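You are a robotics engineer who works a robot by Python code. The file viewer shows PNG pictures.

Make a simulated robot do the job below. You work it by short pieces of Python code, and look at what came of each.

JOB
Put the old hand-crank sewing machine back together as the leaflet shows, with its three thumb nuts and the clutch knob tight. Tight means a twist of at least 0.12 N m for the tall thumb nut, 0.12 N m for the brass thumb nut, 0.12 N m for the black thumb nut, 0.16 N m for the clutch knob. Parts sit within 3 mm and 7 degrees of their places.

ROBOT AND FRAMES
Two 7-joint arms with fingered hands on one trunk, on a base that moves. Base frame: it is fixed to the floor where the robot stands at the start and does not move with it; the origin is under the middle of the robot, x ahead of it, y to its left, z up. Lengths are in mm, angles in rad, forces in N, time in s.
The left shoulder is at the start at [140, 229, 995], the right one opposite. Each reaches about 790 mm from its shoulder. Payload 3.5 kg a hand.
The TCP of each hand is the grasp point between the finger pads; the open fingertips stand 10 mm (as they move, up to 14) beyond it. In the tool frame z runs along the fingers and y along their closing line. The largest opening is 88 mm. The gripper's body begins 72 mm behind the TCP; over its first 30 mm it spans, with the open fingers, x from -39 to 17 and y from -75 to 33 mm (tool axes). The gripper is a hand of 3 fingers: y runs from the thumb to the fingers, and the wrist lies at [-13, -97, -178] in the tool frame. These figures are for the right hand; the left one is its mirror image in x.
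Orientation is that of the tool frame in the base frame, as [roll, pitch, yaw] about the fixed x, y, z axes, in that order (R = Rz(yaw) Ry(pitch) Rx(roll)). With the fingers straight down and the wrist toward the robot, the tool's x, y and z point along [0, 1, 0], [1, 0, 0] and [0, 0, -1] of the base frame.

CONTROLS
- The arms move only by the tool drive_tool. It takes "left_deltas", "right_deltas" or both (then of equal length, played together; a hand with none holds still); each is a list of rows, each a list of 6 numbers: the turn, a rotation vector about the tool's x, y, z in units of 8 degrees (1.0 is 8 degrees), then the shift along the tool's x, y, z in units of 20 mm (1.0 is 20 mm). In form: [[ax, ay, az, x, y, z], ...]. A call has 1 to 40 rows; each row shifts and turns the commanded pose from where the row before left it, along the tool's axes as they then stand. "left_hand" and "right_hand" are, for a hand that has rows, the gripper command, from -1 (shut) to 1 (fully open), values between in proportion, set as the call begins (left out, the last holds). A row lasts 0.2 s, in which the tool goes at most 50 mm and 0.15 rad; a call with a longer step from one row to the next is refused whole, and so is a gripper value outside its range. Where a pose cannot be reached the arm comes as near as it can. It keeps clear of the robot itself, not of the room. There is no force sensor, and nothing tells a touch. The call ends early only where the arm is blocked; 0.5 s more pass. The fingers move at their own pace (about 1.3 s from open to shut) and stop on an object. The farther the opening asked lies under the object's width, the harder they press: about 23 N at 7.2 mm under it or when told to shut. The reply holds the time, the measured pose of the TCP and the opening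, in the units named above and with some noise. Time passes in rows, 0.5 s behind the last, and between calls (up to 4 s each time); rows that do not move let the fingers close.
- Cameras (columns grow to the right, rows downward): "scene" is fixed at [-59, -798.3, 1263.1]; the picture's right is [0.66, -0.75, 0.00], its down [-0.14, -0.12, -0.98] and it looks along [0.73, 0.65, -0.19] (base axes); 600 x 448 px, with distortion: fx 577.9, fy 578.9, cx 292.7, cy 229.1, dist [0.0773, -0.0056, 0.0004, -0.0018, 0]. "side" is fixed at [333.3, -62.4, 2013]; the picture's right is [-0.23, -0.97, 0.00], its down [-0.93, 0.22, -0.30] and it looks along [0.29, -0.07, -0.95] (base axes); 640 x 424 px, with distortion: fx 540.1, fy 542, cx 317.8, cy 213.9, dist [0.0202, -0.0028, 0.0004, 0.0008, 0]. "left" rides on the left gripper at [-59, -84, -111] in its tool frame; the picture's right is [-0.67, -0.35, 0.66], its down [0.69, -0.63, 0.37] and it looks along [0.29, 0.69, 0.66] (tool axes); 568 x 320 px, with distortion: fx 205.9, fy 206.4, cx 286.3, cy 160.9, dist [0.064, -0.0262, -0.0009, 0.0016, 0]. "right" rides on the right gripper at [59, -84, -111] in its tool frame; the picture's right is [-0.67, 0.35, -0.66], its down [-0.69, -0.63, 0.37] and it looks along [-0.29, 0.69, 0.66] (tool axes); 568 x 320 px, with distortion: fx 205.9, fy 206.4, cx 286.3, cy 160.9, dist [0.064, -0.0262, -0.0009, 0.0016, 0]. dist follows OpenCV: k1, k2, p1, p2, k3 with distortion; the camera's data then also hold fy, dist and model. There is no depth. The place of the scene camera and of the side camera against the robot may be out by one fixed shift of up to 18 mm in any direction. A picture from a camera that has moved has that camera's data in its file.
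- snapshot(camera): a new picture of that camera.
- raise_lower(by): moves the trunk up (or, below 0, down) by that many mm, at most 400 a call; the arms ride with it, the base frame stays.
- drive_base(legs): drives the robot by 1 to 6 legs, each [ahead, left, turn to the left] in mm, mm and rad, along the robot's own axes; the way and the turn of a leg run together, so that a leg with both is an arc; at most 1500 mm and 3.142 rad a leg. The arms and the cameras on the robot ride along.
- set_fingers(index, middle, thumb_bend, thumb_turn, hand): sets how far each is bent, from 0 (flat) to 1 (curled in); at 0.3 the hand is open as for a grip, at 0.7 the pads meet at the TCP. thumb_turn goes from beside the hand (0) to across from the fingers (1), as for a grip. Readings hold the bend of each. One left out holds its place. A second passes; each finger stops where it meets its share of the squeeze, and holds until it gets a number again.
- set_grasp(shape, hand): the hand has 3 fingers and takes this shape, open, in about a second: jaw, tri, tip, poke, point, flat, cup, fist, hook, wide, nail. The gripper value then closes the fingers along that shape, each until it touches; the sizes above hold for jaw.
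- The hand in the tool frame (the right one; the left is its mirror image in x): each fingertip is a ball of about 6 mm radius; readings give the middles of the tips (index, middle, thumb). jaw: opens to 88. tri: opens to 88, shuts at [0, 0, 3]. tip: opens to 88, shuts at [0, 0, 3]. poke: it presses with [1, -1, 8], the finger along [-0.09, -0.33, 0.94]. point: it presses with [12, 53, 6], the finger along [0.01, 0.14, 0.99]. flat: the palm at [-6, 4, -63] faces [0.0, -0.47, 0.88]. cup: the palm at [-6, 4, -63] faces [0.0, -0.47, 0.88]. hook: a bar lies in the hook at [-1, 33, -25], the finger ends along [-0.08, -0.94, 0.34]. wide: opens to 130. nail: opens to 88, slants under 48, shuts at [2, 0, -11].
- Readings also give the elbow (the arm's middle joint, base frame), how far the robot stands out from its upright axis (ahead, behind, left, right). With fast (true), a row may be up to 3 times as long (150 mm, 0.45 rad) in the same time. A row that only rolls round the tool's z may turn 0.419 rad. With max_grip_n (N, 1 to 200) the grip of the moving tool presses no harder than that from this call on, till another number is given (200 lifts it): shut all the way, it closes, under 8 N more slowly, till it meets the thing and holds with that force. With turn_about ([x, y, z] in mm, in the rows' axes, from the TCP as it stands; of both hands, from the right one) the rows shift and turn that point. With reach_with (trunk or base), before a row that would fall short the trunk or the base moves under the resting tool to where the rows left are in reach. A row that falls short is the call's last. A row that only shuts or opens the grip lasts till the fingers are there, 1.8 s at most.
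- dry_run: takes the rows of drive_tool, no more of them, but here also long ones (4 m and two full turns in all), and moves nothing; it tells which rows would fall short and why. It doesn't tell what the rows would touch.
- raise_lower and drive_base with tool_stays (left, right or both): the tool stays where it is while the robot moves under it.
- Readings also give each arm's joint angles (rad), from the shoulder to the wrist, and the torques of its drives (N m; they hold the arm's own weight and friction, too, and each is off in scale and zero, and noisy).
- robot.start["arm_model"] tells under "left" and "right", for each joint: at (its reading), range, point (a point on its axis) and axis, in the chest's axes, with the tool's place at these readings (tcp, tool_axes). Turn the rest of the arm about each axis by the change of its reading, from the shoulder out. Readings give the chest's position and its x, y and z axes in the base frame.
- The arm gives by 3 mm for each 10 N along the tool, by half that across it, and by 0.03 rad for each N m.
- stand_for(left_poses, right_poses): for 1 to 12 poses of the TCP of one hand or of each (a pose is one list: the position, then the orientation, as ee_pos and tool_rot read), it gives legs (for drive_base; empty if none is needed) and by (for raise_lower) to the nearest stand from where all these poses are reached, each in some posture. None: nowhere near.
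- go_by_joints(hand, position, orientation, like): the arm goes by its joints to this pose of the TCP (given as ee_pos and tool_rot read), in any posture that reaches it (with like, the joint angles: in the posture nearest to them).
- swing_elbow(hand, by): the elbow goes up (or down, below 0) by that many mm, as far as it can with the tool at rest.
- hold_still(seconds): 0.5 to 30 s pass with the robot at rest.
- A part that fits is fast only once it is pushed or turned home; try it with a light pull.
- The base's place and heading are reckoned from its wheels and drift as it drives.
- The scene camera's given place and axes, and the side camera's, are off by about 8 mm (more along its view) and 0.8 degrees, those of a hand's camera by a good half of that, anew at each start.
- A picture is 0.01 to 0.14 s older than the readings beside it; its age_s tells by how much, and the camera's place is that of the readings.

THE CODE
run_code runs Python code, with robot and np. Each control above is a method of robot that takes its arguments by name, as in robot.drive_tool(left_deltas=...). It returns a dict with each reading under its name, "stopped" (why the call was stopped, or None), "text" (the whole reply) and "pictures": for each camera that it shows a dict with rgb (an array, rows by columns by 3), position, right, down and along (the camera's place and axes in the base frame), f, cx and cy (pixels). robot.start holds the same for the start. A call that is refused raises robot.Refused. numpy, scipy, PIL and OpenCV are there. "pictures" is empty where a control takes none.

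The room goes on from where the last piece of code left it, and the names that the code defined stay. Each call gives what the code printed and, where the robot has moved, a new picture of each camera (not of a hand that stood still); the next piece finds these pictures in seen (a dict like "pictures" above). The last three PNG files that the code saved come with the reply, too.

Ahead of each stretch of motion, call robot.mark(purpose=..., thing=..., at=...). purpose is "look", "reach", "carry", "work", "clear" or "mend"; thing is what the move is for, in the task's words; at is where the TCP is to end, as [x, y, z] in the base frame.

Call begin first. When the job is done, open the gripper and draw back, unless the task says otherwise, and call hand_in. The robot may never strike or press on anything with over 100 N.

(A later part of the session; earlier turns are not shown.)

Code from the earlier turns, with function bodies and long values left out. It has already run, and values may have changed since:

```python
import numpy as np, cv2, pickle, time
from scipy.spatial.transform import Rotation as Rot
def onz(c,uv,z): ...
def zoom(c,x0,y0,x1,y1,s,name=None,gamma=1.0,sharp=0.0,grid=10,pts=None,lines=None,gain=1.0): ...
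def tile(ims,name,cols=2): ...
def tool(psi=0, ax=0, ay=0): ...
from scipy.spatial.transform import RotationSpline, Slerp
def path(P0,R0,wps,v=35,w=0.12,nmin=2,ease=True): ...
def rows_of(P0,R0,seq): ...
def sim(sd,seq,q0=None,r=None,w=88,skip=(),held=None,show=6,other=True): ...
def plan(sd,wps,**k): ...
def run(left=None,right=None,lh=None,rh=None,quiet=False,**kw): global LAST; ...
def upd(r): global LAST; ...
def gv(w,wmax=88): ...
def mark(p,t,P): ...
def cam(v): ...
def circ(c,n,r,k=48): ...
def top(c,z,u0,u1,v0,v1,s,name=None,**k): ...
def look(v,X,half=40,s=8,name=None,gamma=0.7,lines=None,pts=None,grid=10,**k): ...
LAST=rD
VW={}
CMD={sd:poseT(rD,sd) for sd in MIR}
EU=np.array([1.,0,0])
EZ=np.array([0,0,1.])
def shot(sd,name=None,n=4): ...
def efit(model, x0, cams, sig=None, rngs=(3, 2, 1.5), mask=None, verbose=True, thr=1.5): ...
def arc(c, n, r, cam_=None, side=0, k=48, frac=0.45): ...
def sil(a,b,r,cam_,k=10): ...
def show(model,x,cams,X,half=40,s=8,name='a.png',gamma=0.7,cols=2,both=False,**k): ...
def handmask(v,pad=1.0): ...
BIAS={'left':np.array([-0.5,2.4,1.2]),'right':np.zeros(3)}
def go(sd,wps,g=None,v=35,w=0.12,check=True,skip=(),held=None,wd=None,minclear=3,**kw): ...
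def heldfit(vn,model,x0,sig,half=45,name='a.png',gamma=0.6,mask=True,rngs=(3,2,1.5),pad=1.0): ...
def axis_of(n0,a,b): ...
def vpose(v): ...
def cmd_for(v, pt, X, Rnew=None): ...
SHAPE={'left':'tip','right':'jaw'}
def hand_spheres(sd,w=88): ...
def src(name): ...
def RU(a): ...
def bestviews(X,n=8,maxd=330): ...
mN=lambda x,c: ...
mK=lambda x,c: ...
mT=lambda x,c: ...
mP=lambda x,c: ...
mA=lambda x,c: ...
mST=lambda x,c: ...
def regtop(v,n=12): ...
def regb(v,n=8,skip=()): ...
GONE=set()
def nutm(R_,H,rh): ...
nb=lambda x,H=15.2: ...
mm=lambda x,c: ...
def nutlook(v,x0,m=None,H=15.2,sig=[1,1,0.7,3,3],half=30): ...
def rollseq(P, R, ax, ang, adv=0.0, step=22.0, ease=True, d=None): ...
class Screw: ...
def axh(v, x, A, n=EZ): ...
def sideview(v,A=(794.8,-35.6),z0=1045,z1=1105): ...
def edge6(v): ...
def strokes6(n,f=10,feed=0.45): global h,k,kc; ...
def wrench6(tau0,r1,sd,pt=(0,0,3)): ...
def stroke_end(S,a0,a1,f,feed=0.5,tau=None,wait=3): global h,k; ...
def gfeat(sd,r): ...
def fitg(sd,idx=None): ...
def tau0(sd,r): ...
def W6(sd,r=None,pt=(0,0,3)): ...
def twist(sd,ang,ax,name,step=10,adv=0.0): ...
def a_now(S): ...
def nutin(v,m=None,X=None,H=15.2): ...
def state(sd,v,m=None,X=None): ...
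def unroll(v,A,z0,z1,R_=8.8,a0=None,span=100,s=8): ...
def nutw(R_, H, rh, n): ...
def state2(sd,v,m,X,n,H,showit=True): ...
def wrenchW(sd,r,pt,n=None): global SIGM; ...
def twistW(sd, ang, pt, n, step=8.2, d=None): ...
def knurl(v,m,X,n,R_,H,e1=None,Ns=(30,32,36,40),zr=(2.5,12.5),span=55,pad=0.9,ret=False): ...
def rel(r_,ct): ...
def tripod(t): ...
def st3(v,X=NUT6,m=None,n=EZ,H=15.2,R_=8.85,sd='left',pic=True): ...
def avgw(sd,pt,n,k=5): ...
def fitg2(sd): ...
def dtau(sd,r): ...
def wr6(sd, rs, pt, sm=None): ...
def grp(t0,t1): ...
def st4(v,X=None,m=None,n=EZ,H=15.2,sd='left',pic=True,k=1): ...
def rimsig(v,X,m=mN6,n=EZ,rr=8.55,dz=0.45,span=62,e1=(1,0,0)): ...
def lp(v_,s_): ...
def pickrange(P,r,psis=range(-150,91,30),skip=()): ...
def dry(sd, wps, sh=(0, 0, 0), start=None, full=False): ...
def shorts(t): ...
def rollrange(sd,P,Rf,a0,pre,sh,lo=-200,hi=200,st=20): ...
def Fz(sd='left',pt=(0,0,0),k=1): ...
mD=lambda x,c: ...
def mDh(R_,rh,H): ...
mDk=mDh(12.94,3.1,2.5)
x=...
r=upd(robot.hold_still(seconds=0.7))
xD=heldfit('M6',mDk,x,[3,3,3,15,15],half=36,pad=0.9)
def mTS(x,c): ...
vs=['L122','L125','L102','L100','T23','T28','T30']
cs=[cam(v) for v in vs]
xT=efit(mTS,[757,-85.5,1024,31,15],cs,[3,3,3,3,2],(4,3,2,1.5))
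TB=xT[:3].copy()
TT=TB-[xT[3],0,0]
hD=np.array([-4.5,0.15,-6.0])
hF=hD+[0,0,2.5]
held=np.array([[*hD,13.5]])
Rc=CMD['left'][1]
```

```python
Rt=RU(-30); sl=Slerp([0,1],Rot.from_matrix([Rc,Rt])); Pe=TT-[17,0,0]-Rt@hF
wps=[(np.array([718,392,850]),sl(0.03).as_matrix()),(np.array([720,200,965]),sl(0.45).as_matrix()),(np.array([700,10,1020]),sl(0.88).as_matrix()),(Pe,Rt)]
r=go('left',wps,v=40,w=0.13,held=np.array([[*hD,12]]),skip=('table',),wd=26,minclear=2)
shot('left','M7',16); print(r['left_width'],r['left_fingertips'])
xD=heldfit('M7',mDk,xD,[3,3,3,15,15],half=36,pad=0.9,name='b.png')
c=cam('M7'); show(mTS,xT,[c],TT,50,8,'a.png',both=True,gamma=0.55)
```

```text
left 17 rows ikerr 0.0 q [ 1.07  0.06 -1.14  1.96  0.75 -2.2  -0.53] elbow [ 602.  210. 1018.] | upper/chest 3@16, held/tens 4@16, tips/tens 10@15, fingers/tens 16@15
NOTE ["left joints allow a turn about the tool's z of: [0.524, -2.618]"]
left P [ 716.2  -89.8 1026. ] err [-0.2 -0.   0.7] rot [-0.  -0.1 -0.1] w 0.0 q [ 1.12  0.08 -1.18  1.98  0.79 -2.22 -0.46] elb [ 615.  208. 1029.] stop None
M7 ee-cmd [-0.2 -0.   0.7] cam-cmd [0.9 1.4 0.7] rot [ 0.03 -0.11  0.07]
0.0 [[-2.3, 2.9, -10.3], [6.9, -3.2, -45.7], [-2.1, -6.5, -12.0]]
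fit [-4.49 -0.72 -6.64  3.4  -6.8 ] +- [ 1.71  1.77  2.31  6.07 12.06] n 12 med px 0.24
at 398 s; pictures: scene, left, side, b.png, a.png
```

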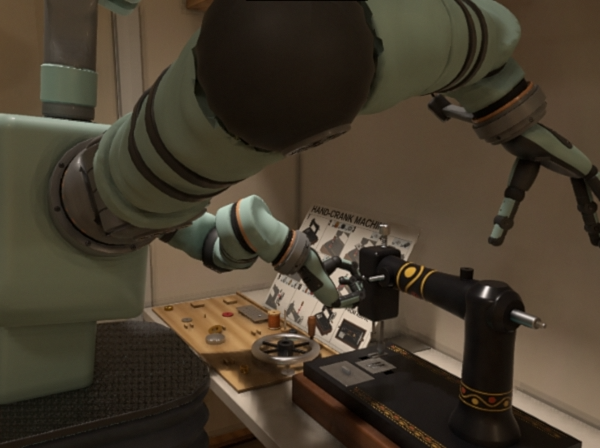

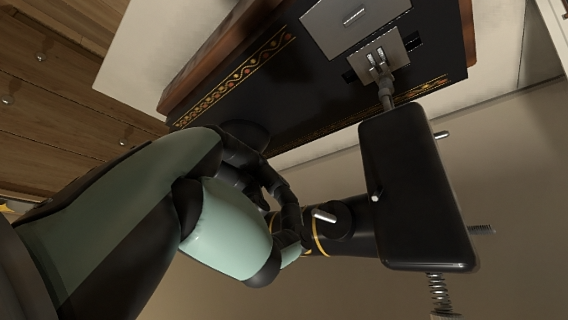

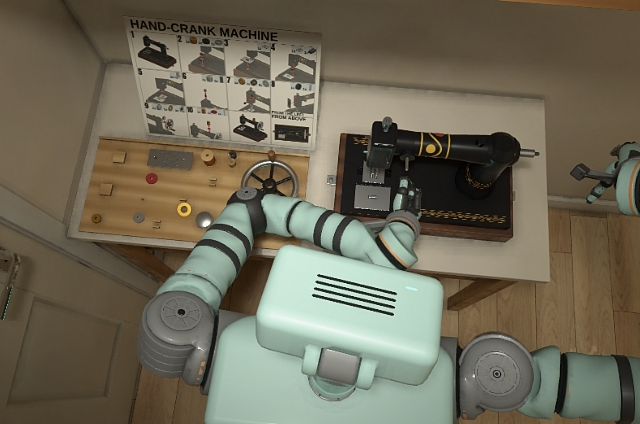

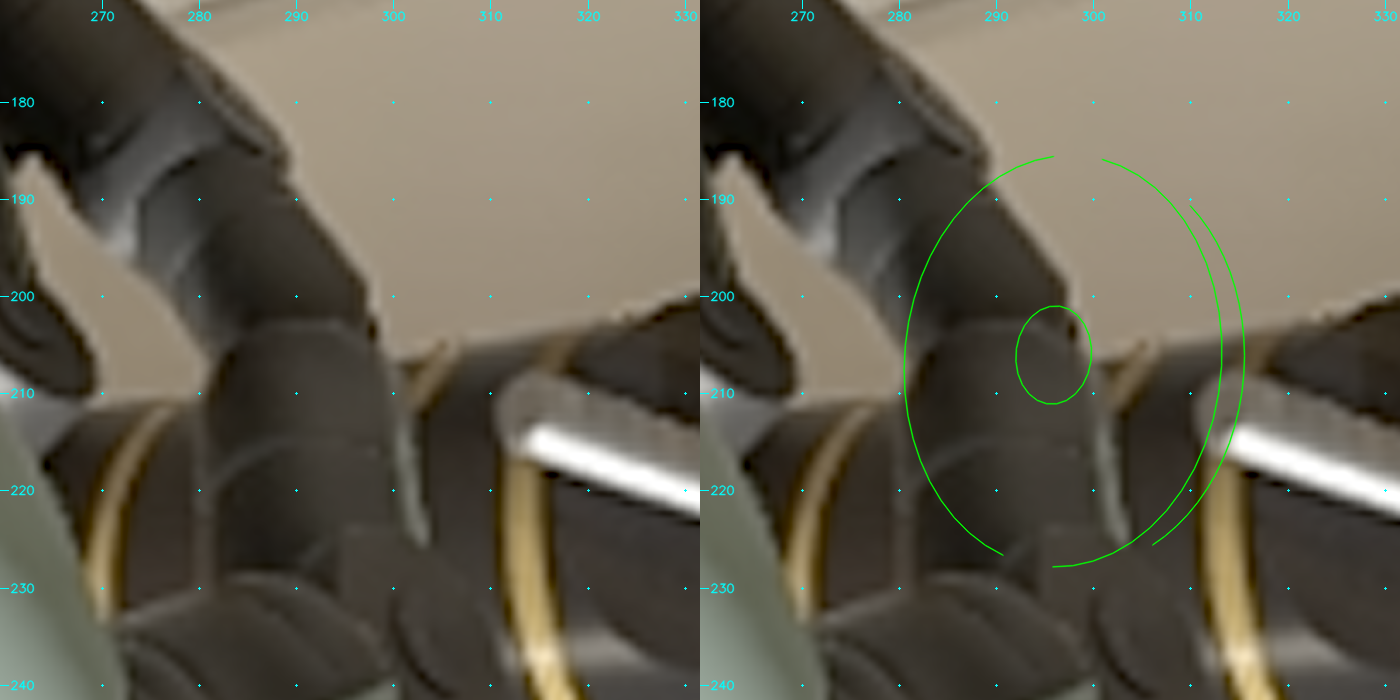

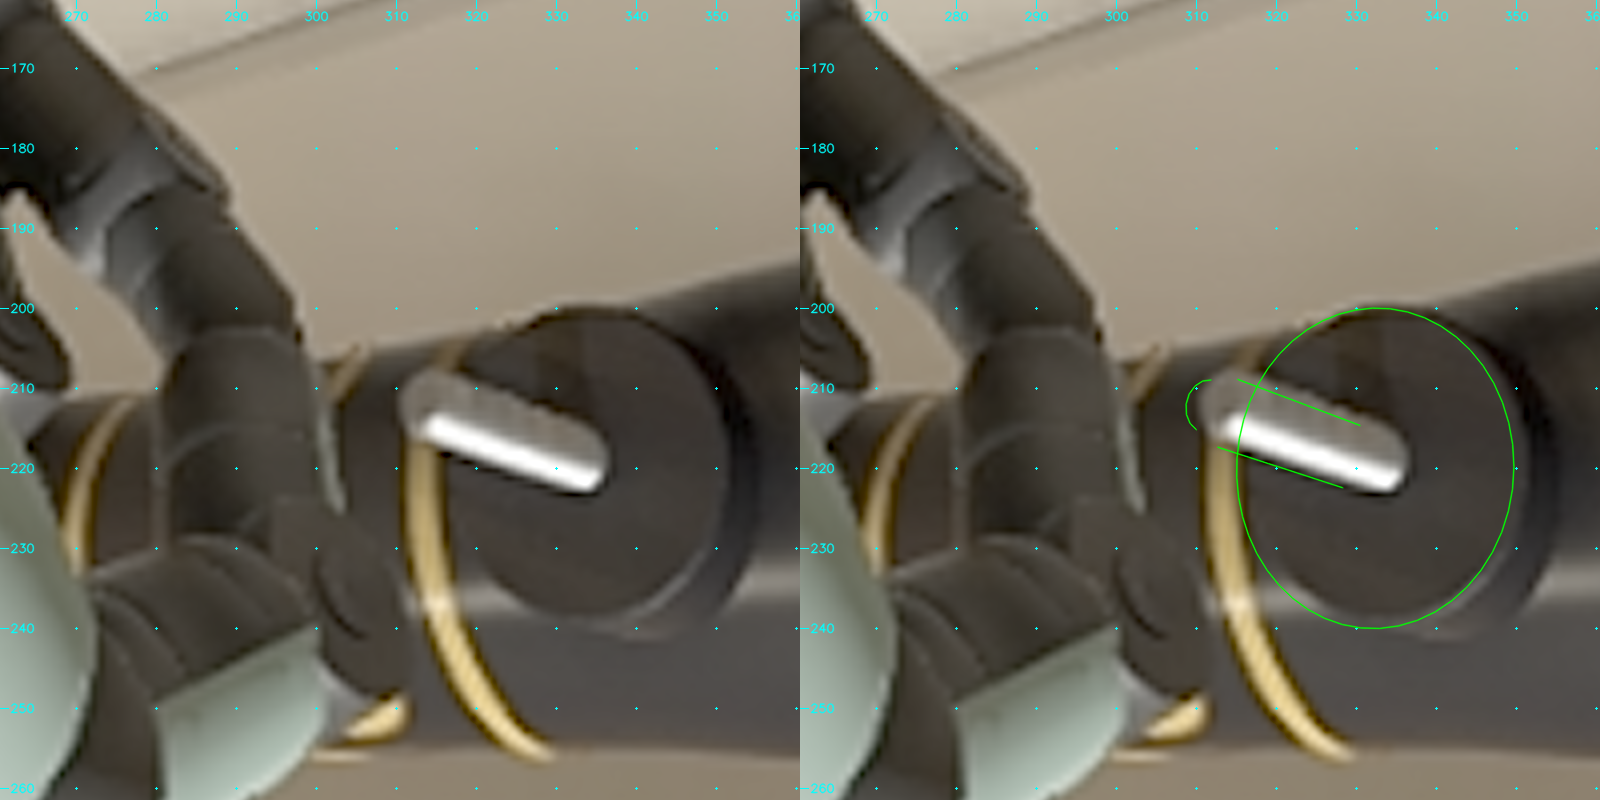

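```python
shot('side','S5',30); shot('scene','C24',30); shot('right','R4',8)
zoom(cam('S5'),60,110,440,290,5,'a.png',0.8,grid=20); zoom(cam('C24'),130,270,470,448,5.5,'b.png',0.6,grid=20); zoom(cam('M7'),0,0,568,320,3,'c.png',0.6,grid=50);
```

```text
R4 ee-cmd [-2.7 -1.   0. ] cam-cmd [-4.7 -1.3 -1.1] rot [ 0.41 -0.11  0.01]
at 398 s; pictures: a.png, b.png, c.png
```

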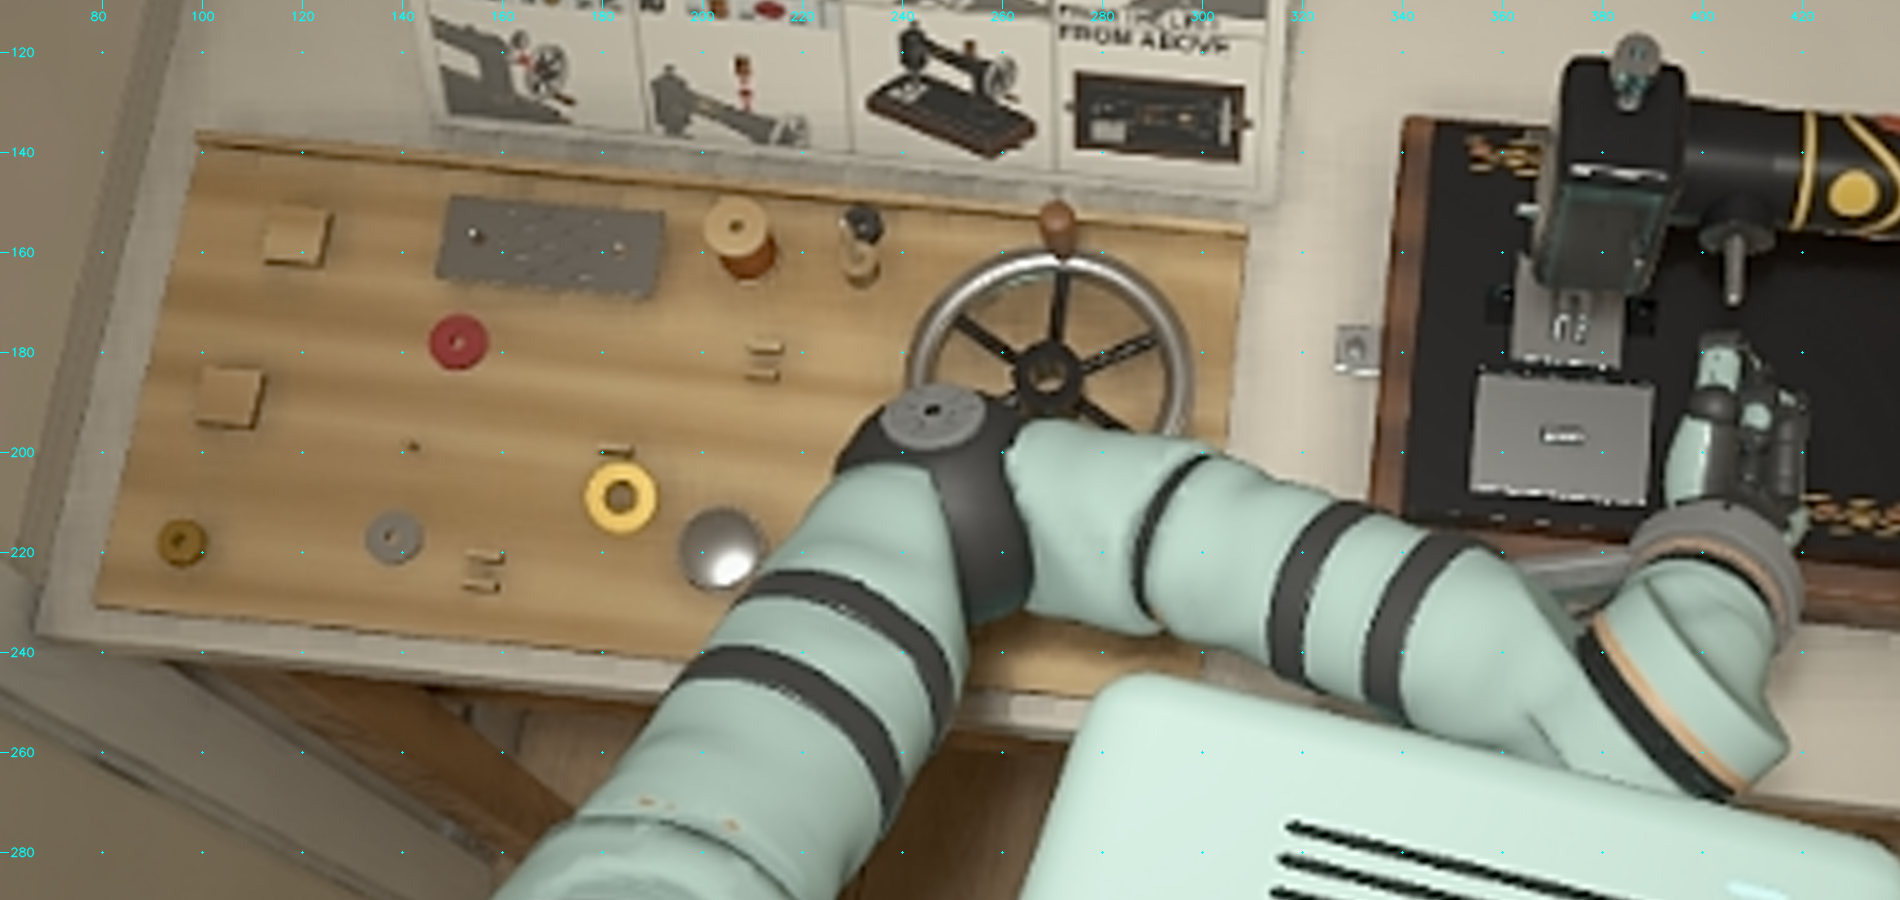

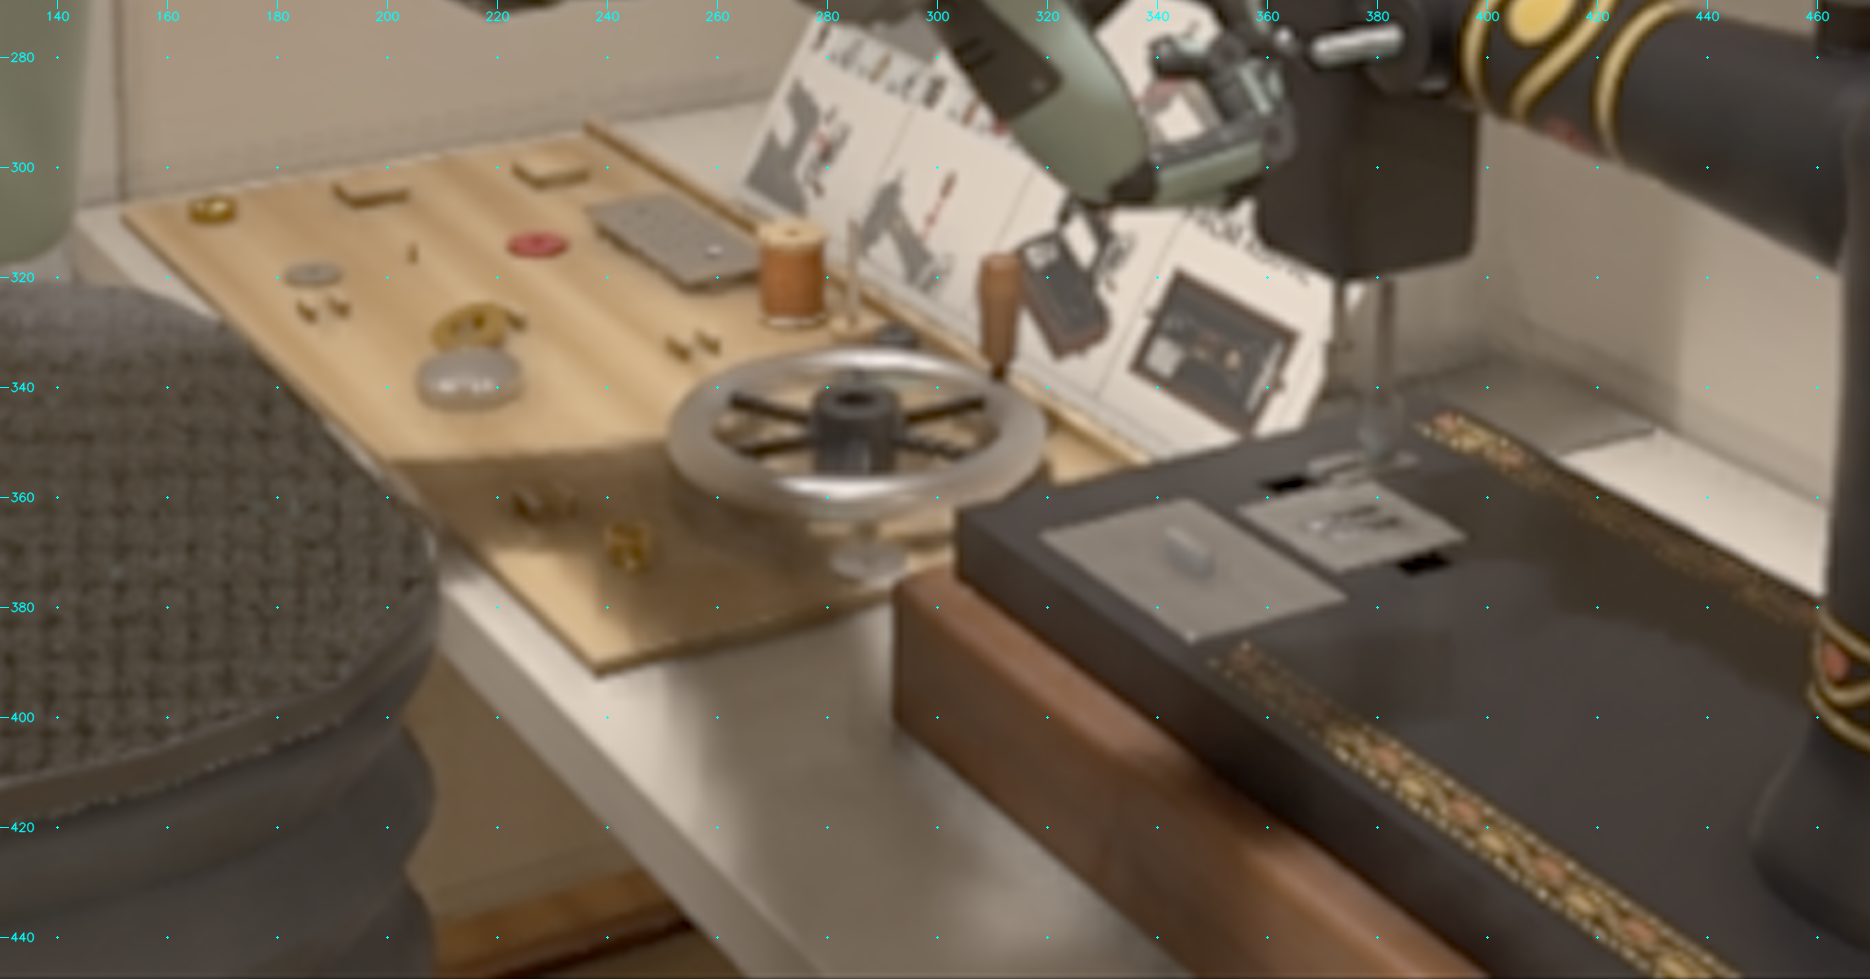

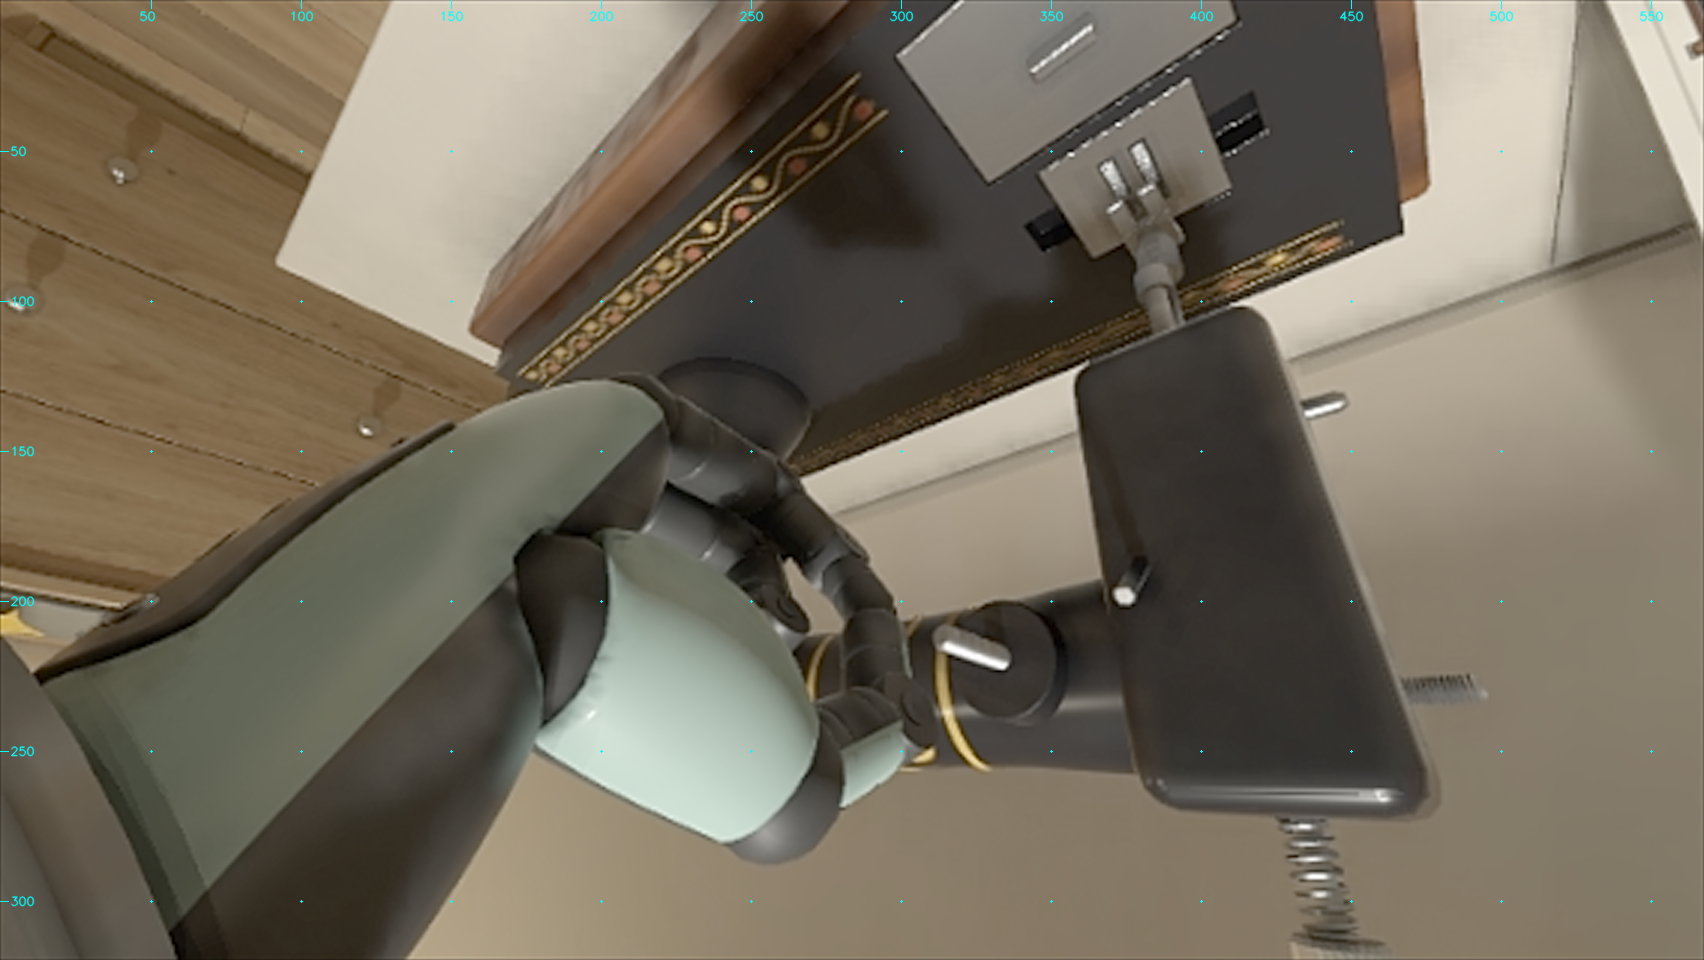

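```python
c=cam('C24'); DB2=onz(c,np.array([287.3,371.3]),790.4); print(DB2, onz(c,np.array([186.3,319.2]),790.4))
ims=[zoom(cam(v),205,305,330,395,7,None,0.6,grid=10) for v in ('C23','C24')]
ims+=[top('M0',790,600,760,100,300,4.3,None,auto=True,gamma=0.8,grid=20,lines=[circ(DB2,EZ,13,30)]),top('L24',790,600,760,100,300,4.3,None,auto=True,gamma=0.8,grid=20,lines=[circ(DB2,EZ,13,30)])]
tile(ims,'a.png',2)
print(bestviews((645,215,793),10,420))
```

```text
[713.24 136.69 790.4 ] [647.51 505.77 790.4 ]
[(160, 'L24', -27, 37), (166, 'L23', -27, 42), (280, 'M2', -96, 20), (280, 'M3', -96, 20), (284, 'M4', -97, 23), (284, 'M5', -97, 23), (284, 'M6', -97, 23), (290, 'M1', -96, 23), (303, 'M0', -97, 29)]
at 398 s; pictures: a.png
```

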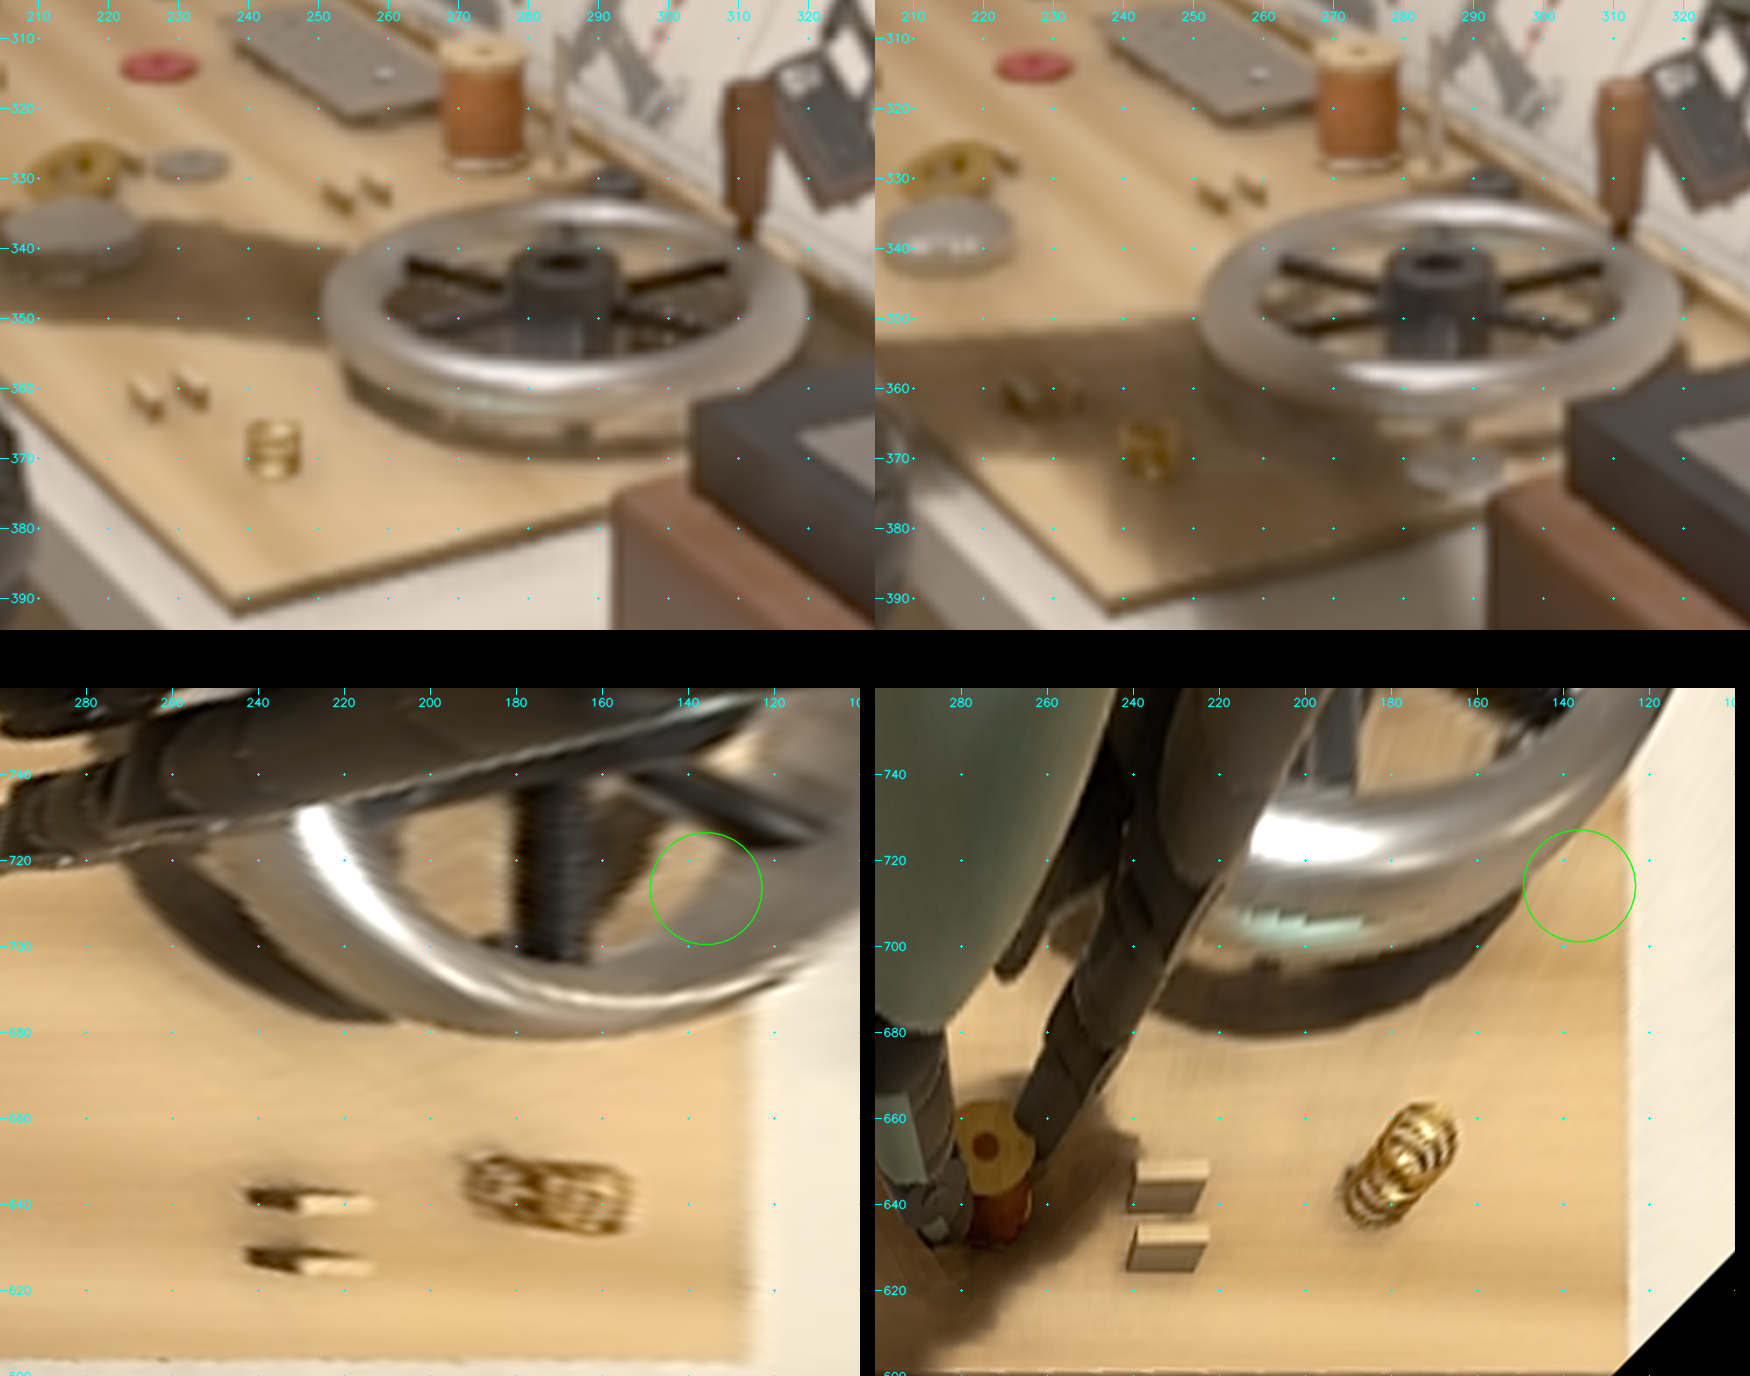

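```python
mark('mend','tension disc',DB2+[0,0,4])
Rc=CMD['left'][1]; Rt=tool(-35); sl=Slerp([0,1],Rot.from_matrix([Rc,Rt]))
wps=[(np.array([700,-20,1010]),sl(0.2).as_matrix()),(np.array([705,100,930]),sl(0.8).as_matrix()),(DB2+[0,0,58],Rt)]
r=go('left',wps,g=0.5,v=40,w=0.13,wd=60)
if r is not None:
    upd(robot.set_grasp(shape='jaw',hand='left')); SHAPE['left']='jaw'
    shot('left','M8',16); c=cam('M8'); c['mask']=handmask('M8',0.9)
    x=efit(mD,DB2,[c],[3,3,0.3],(6,4,2,1.5))
    look(c,DB2,70,6,'a.png',0.6,mD(x,c)+[circ([747.5,205.6,807],EZ,66,90)]);
```

```text
left 20 rows ikerr 0.0 q [ 0.18 -0.   -0.16  2.11  0.85 -1.91  0.32] elbow [399. 264. 885.] | fore/column -20@13, elbow/column -19@12, elbow/chest -14@15, upper/column -11@12
NOT RUN, too near: {('fore', 'column'): (-20.0207209816028, 13), ('fore', 'chest'): (-5.65466765953223, 15), ('elbow', 'column'): (-19.200230105633807, 12), ('elbow', 'chest'): (-13.65466765953223, 15), ('upper', 'column'): (-11.200230105633807, 12)}
at 398 s; pictures: none, as the robot has not moved
```

```python
SELF=('column','chest')
wps=[(np.array([708,-30,1020]),sl(0.2).as_matrix()),(np.array([735,95,950]),sl(0.8).as_matrix()),(DB2+[0,0,58],Rt)]
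r=go('left',wps,g=0.5,v=40,w=0.13,wd=60,skip=SELF)
if r is not None:
    upd(robot.set_grasp(shape='jaw',hand='left')); SHAPE['left']='jaw'
    shot('left','M8',16); c=cam('M8'); c['mask']=handmask('M8',0.9)
    x=efit(mD,DB2,[c],[3,3,0.3],(6,4,2,1.5))
    look(c,DB2,70,6,'a.png',0.6,mD(x,c)+[circ([747.5,205.6,807],EZ,66,90)]);
```

```text
left 20 rows ikerr 0.0 q [ 0.17 -0.04 -0.14  2.11  0.83 -1.92  0.29] elbow [396. 253. 885.] | tips/tens 22@1, fingers/head 22@10, tips/head 23@9, fingers/tens 26@1
NOTE ["left joints allow a turn about the tool's z of: [4.887, -0.873]"]
left P [710.8 133.5 848.4] err [-4.7 -2.6  1.8] rot [ 0.   0.  -0.4] w 65.6 q [ 0.25  0.29 -0.36  2.14  0.93 -1.79  0.58] elb [427. 345. 898.] stop None
M8 ee-cmd [-4.6 -3.   1.9] cam-cmd [-4.7 -1.8  2.5] rot [-0.07  0.08 -0.36]
fit [713.13 133.54 790.44] +- [0.24 0.18 0.3 ] n 65 med px 0.15
at 403 s; pictures: scene, left, side, a.png
```

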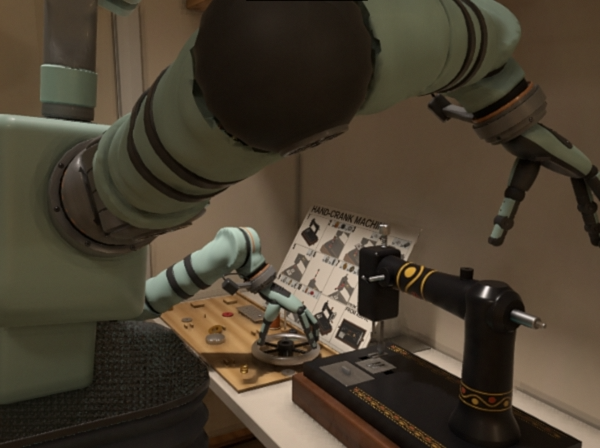

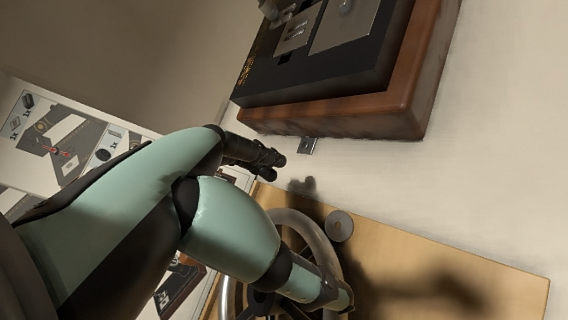

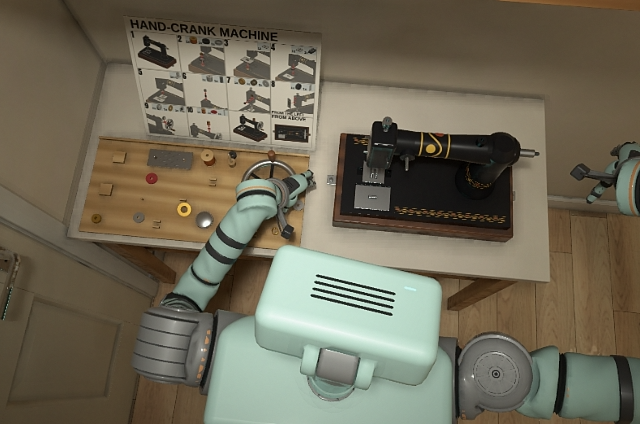

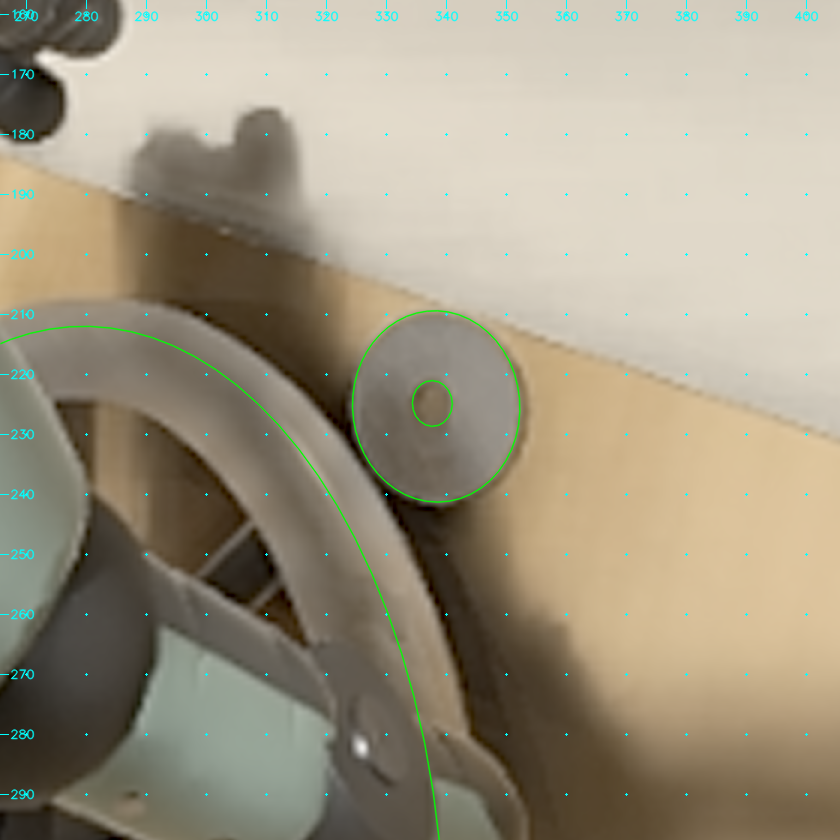

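```python
def torus(C,n,R_,r_,c,k=72):
    K=circ(C,n,R_,k); n=np.array(n,float); T=np.cross(n,K-C); T/=np.linalg.norm(T,axis=1)[:,None]; D=K-c['position']; L=np.linalg.norm(D,axis=1)[:,None]; D=D/L
    N=np.cross(T,D); N/=np.linalg.norm(N,axis=1)[:,None]; B=np.cross(N,T); B*=-np.sign((B*D).sum(1))[:,None]; s=r_/(L*np.abs((B*D).sum(1))[:,None])
    return [K+r_*(sg*N*np.sqrt(1-s**2)+B*s) for sg in (1,-1)]
mW=lambda x,c:torus(np.array(x[:3]),EZ,x[3],x[4],c)
vs=['L95','L96','L98','L24','M0','M8']; cs=[]
for v in vs: c=cam(v); c['mask']=handmask(v,1.1); cs.append(c)
xW=efit(mW,[747.5,205.6,807,61,7],cs[:5],[3,3,4,4,2],(5,3,2,1.5))
y=efit(mW,xW,cs[5:],[3,3,.3,.05,.05],(5,3,2,1.5)); print('M8 offset',(y-xW).round(1))
show(mW,xW,cs,xW[:3],90,3.3,'a.png',cols=3,gamma=0.6)
```

```text
fit [747.72 204.93 805.66  61.77   7.96] +- [0.16 0.1  0.18 0.11 0.05] n 270 med px 0.26
fit [747.75 204.47 805.62  61.77   7.96] +- [0.36 0.18 0.28 0.05 0.05] n 39 med px 0.12
M8 offset [ 0.  -0.5 -0.  -0.   0. ]
at 403 s; pictures: a.png
```

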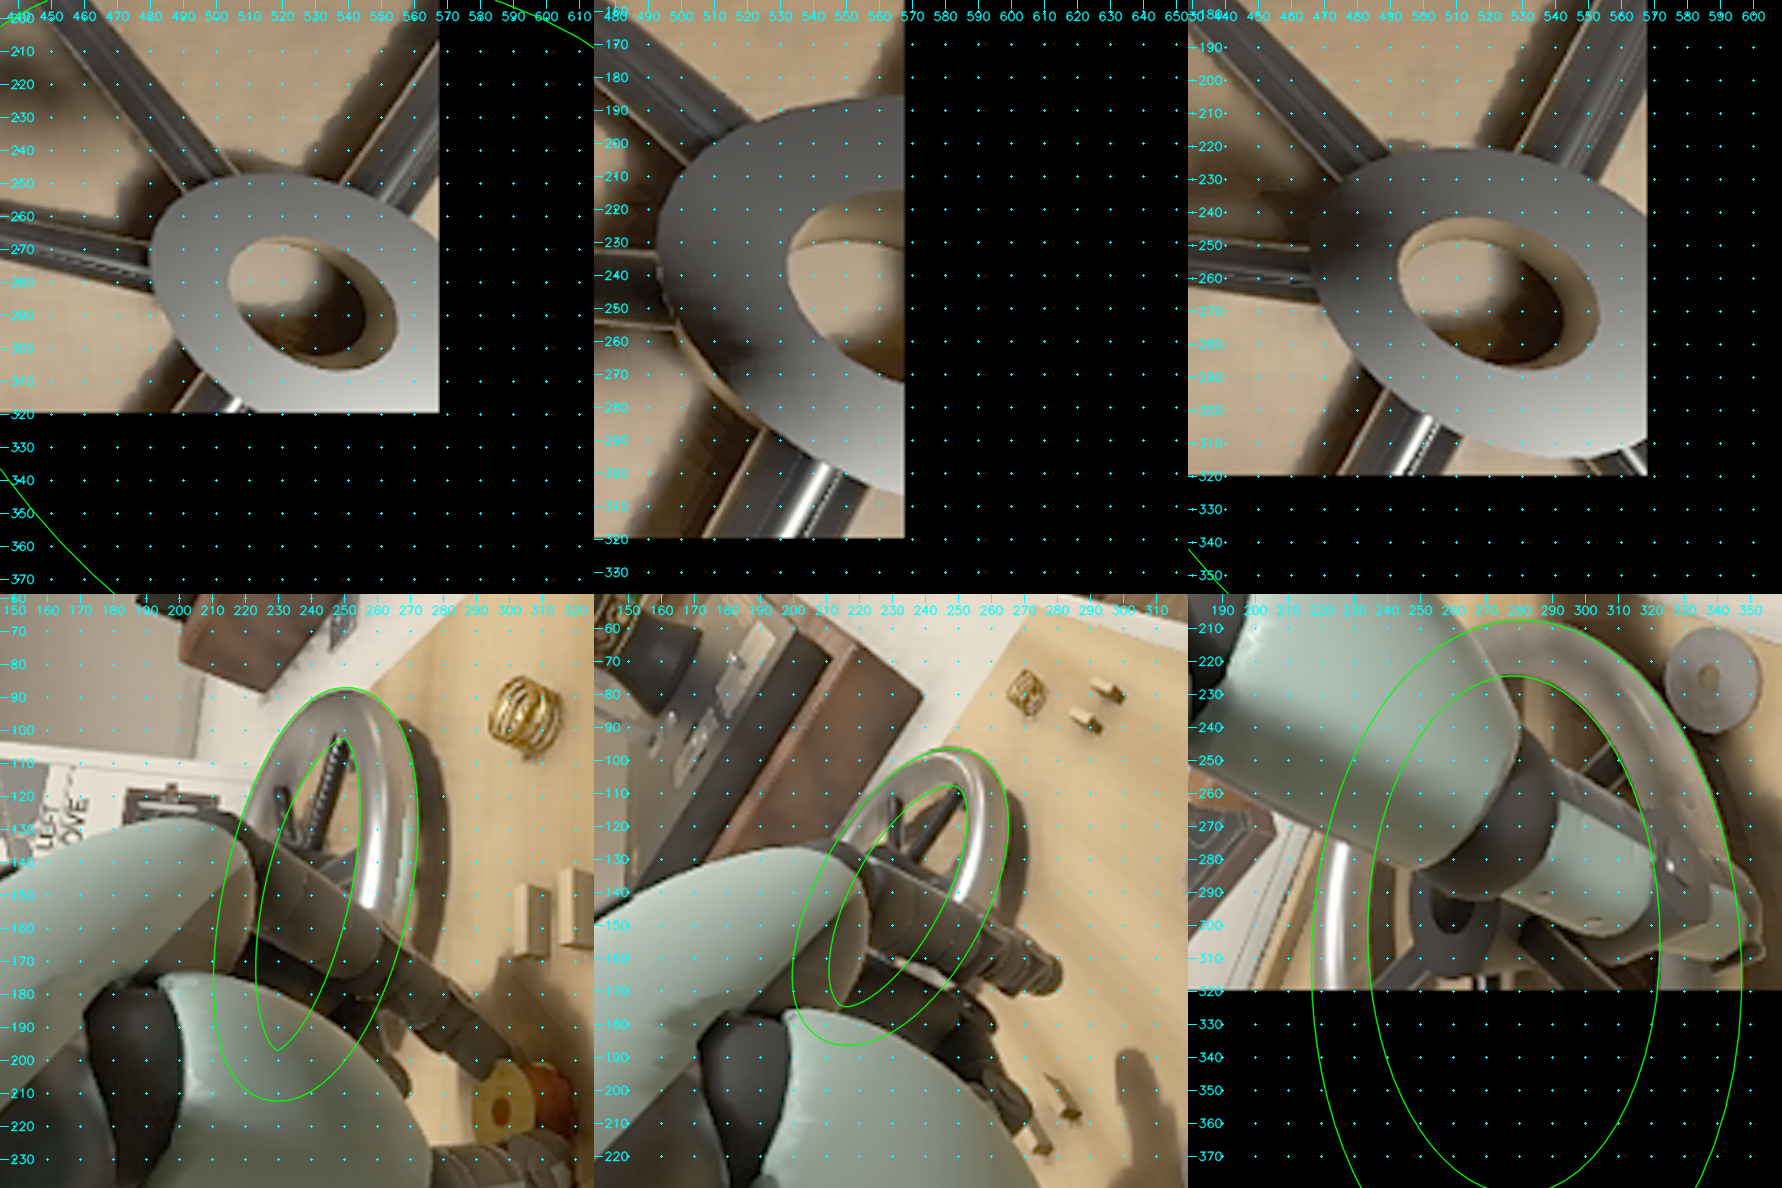

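```python
WC=xW[:3].copy(); DB2=x.copy(); WC8=y[:3].copy()
def tor(X,C=None): 
    C=WC if C is None else C; return np.hypot(np.linalg.norm(X[:,:2]-C[:2],axis=1)-61.8,X[:,2]-C[2])-8
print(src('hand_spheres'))
for w in (36,30,23):
  for xo in (2,3.5):
    o=[]
    for ps in (-45,-40,-35,-30,-25):
        R=tool(ps); G=hand_spheres('left',w); g=np.vstack([G['tips'],G['fingers']]); m=[1e9,1e9]
        for dz in ((0,3,6,9,12,15) if w>25 else (0,)):
            P=np.r_[DB2[:2],797+dz]-R@[xo,0.7,0]; d=tor(g[:,:3]@R.T+P,WC8)-g[:,3]; m=[min(m[0],d[g[:,1]>0].min()),min(m[1],d[g[:,1]<0].min())]
        o.append((ps,round(m[0],1),round(m[1],1)))
    print(w,xo,o)
```

```text
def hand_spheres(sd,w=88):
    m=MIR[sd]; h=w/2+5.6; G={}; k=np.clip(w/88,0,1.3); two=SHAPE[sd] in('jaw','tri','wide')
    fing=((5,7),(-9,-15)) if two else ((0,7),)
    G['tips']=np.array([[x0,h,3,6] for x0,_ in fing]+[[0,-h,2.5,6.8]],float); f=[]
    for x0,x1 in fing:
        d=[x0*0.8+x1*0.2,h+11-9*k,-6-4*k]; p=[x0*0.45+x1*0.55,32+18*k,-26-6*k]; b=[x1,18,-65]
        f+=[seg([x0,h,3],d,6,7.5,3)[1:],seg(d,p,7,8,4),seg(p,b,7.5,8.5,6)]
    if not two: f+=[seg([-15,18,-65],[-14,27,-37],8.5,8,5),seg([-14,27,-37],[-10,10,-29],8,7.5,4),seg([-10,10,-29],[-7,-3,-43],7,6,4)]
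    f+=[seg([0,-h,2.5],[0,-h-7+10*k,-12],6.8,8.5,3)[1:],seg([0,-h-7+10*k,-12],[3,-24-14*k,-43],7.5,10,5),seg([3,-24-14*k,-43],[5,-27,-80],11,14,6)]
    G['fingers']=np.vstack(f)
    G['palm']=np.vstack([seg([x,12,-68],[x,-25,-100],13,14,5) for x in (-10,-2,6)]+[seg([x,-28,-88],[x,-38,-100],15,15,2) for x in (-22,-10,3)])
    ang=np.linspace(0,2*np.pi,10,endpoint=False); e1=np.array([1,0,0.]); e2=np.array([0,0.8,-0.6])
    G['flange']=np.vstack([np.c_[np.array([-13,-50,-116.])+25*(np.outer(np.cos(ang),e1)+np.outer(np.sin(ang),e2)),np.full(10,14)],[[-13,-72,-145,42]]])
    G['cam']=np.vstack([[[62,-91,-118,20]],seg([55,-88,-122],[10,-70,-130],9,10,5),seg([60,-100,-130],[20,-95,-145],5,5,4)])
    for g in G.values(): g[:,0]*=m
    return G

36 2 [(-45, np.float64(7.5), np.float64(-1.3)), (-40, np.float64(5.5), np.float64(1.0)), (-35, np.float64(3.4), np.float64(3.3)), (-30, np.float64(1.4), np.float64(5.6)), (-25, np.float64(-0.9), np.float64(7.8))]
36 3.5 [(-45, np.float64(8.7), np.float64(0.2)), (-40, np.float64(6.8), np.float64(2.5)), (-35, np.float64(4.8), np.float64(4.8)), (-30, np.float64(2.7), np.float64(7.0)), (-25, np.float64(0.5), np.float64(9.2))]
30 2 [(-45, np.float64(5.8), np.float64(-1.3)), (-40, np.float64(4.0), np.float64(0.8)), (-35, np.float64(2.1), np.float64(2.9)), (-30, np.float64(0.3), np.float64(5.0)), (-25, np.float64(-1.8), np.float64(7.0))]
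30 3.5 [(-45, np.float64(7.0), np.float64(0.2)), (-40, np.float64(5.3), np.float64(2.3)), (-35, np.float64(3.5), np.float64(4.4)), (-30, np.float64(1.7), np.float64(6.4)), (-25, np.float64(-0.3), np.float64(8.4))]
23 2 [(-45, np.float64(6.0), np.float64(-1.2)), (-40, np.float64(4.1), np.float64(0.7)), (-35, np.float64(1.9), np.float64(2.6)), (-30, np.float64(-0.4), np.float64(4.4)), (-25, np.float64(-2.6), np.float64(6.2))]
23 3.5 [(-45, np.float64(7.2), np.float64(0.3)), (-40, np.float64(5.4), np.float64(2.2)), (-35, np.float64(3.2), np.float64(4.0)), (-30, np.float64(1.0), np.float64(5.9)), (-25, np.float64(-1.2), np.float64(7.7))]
at 403 s; pictures: none, as the robot has not moved
```

```python
Pn,Rn=cmd_for('M8',(3.0,0.7,0),np.r_[DB2[:2],825],tool(-36))
s_=path(*CMD['left'],[(Pn,Rn)],nmin=4)
r=run(left=s_+[s_[-1]],lh=gv(30),max_grip_n=3); print(r['left_fingertips'])
def discfit(v,X,m=None,sz=0.3,pic=True,extra=(),k=12,half=45):
    m=m or mD; shot('left',v,k); c=cam(v); c['mask']=handmask(v,0.9); x=efit(m,X,[c],[3,3,sz],(5,3,2,1.5)); P,R=vpose(v); t=np.array(LAST['left_fingertips'])
    print('  in tool',(R.T@(x-P)).round(2),'P',P.round(1))
    if pic: look(c,x,half,9,'a.png',0.6,list(m(x,c))+list(extra),{k_:P+R@t_ for k_,t_ in zip('imt',t)})
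    return x
DB2=discfit('M9',DB2)
```

```text
NOTE ["left joints allow a turn about the tool's z of: [4.887, -0.873]"]
left P [712.1 134.9 823.9] err [-3.4  0.9  1.1] rot [-0.1  0.2 -0.2] w 31.9 q [ 0.22  0.3  -0.38  2.08  0.87 -1.68  0.5 ] elb [419. 346. 900.] stop None
[[-5.3, 20.1, 3.0], [10.3, 20.9, 3.2], [0.3, -22.3, 2.1]]
M9 ee-cmd [-3.4  0.9  1.1] cam-cmd [-1.8  0.3  0.4] rot [ 0.05  0.12 -0.16]
fit [712.45 134.46 790.49] +- [0.23 0.17 0.29] n 60 med px 0.12
  in tool [-0.39 -0.24 33.08] P [712.9 134.6 823.6]
at 405 s; pictures: scene, left, side, a.png
```

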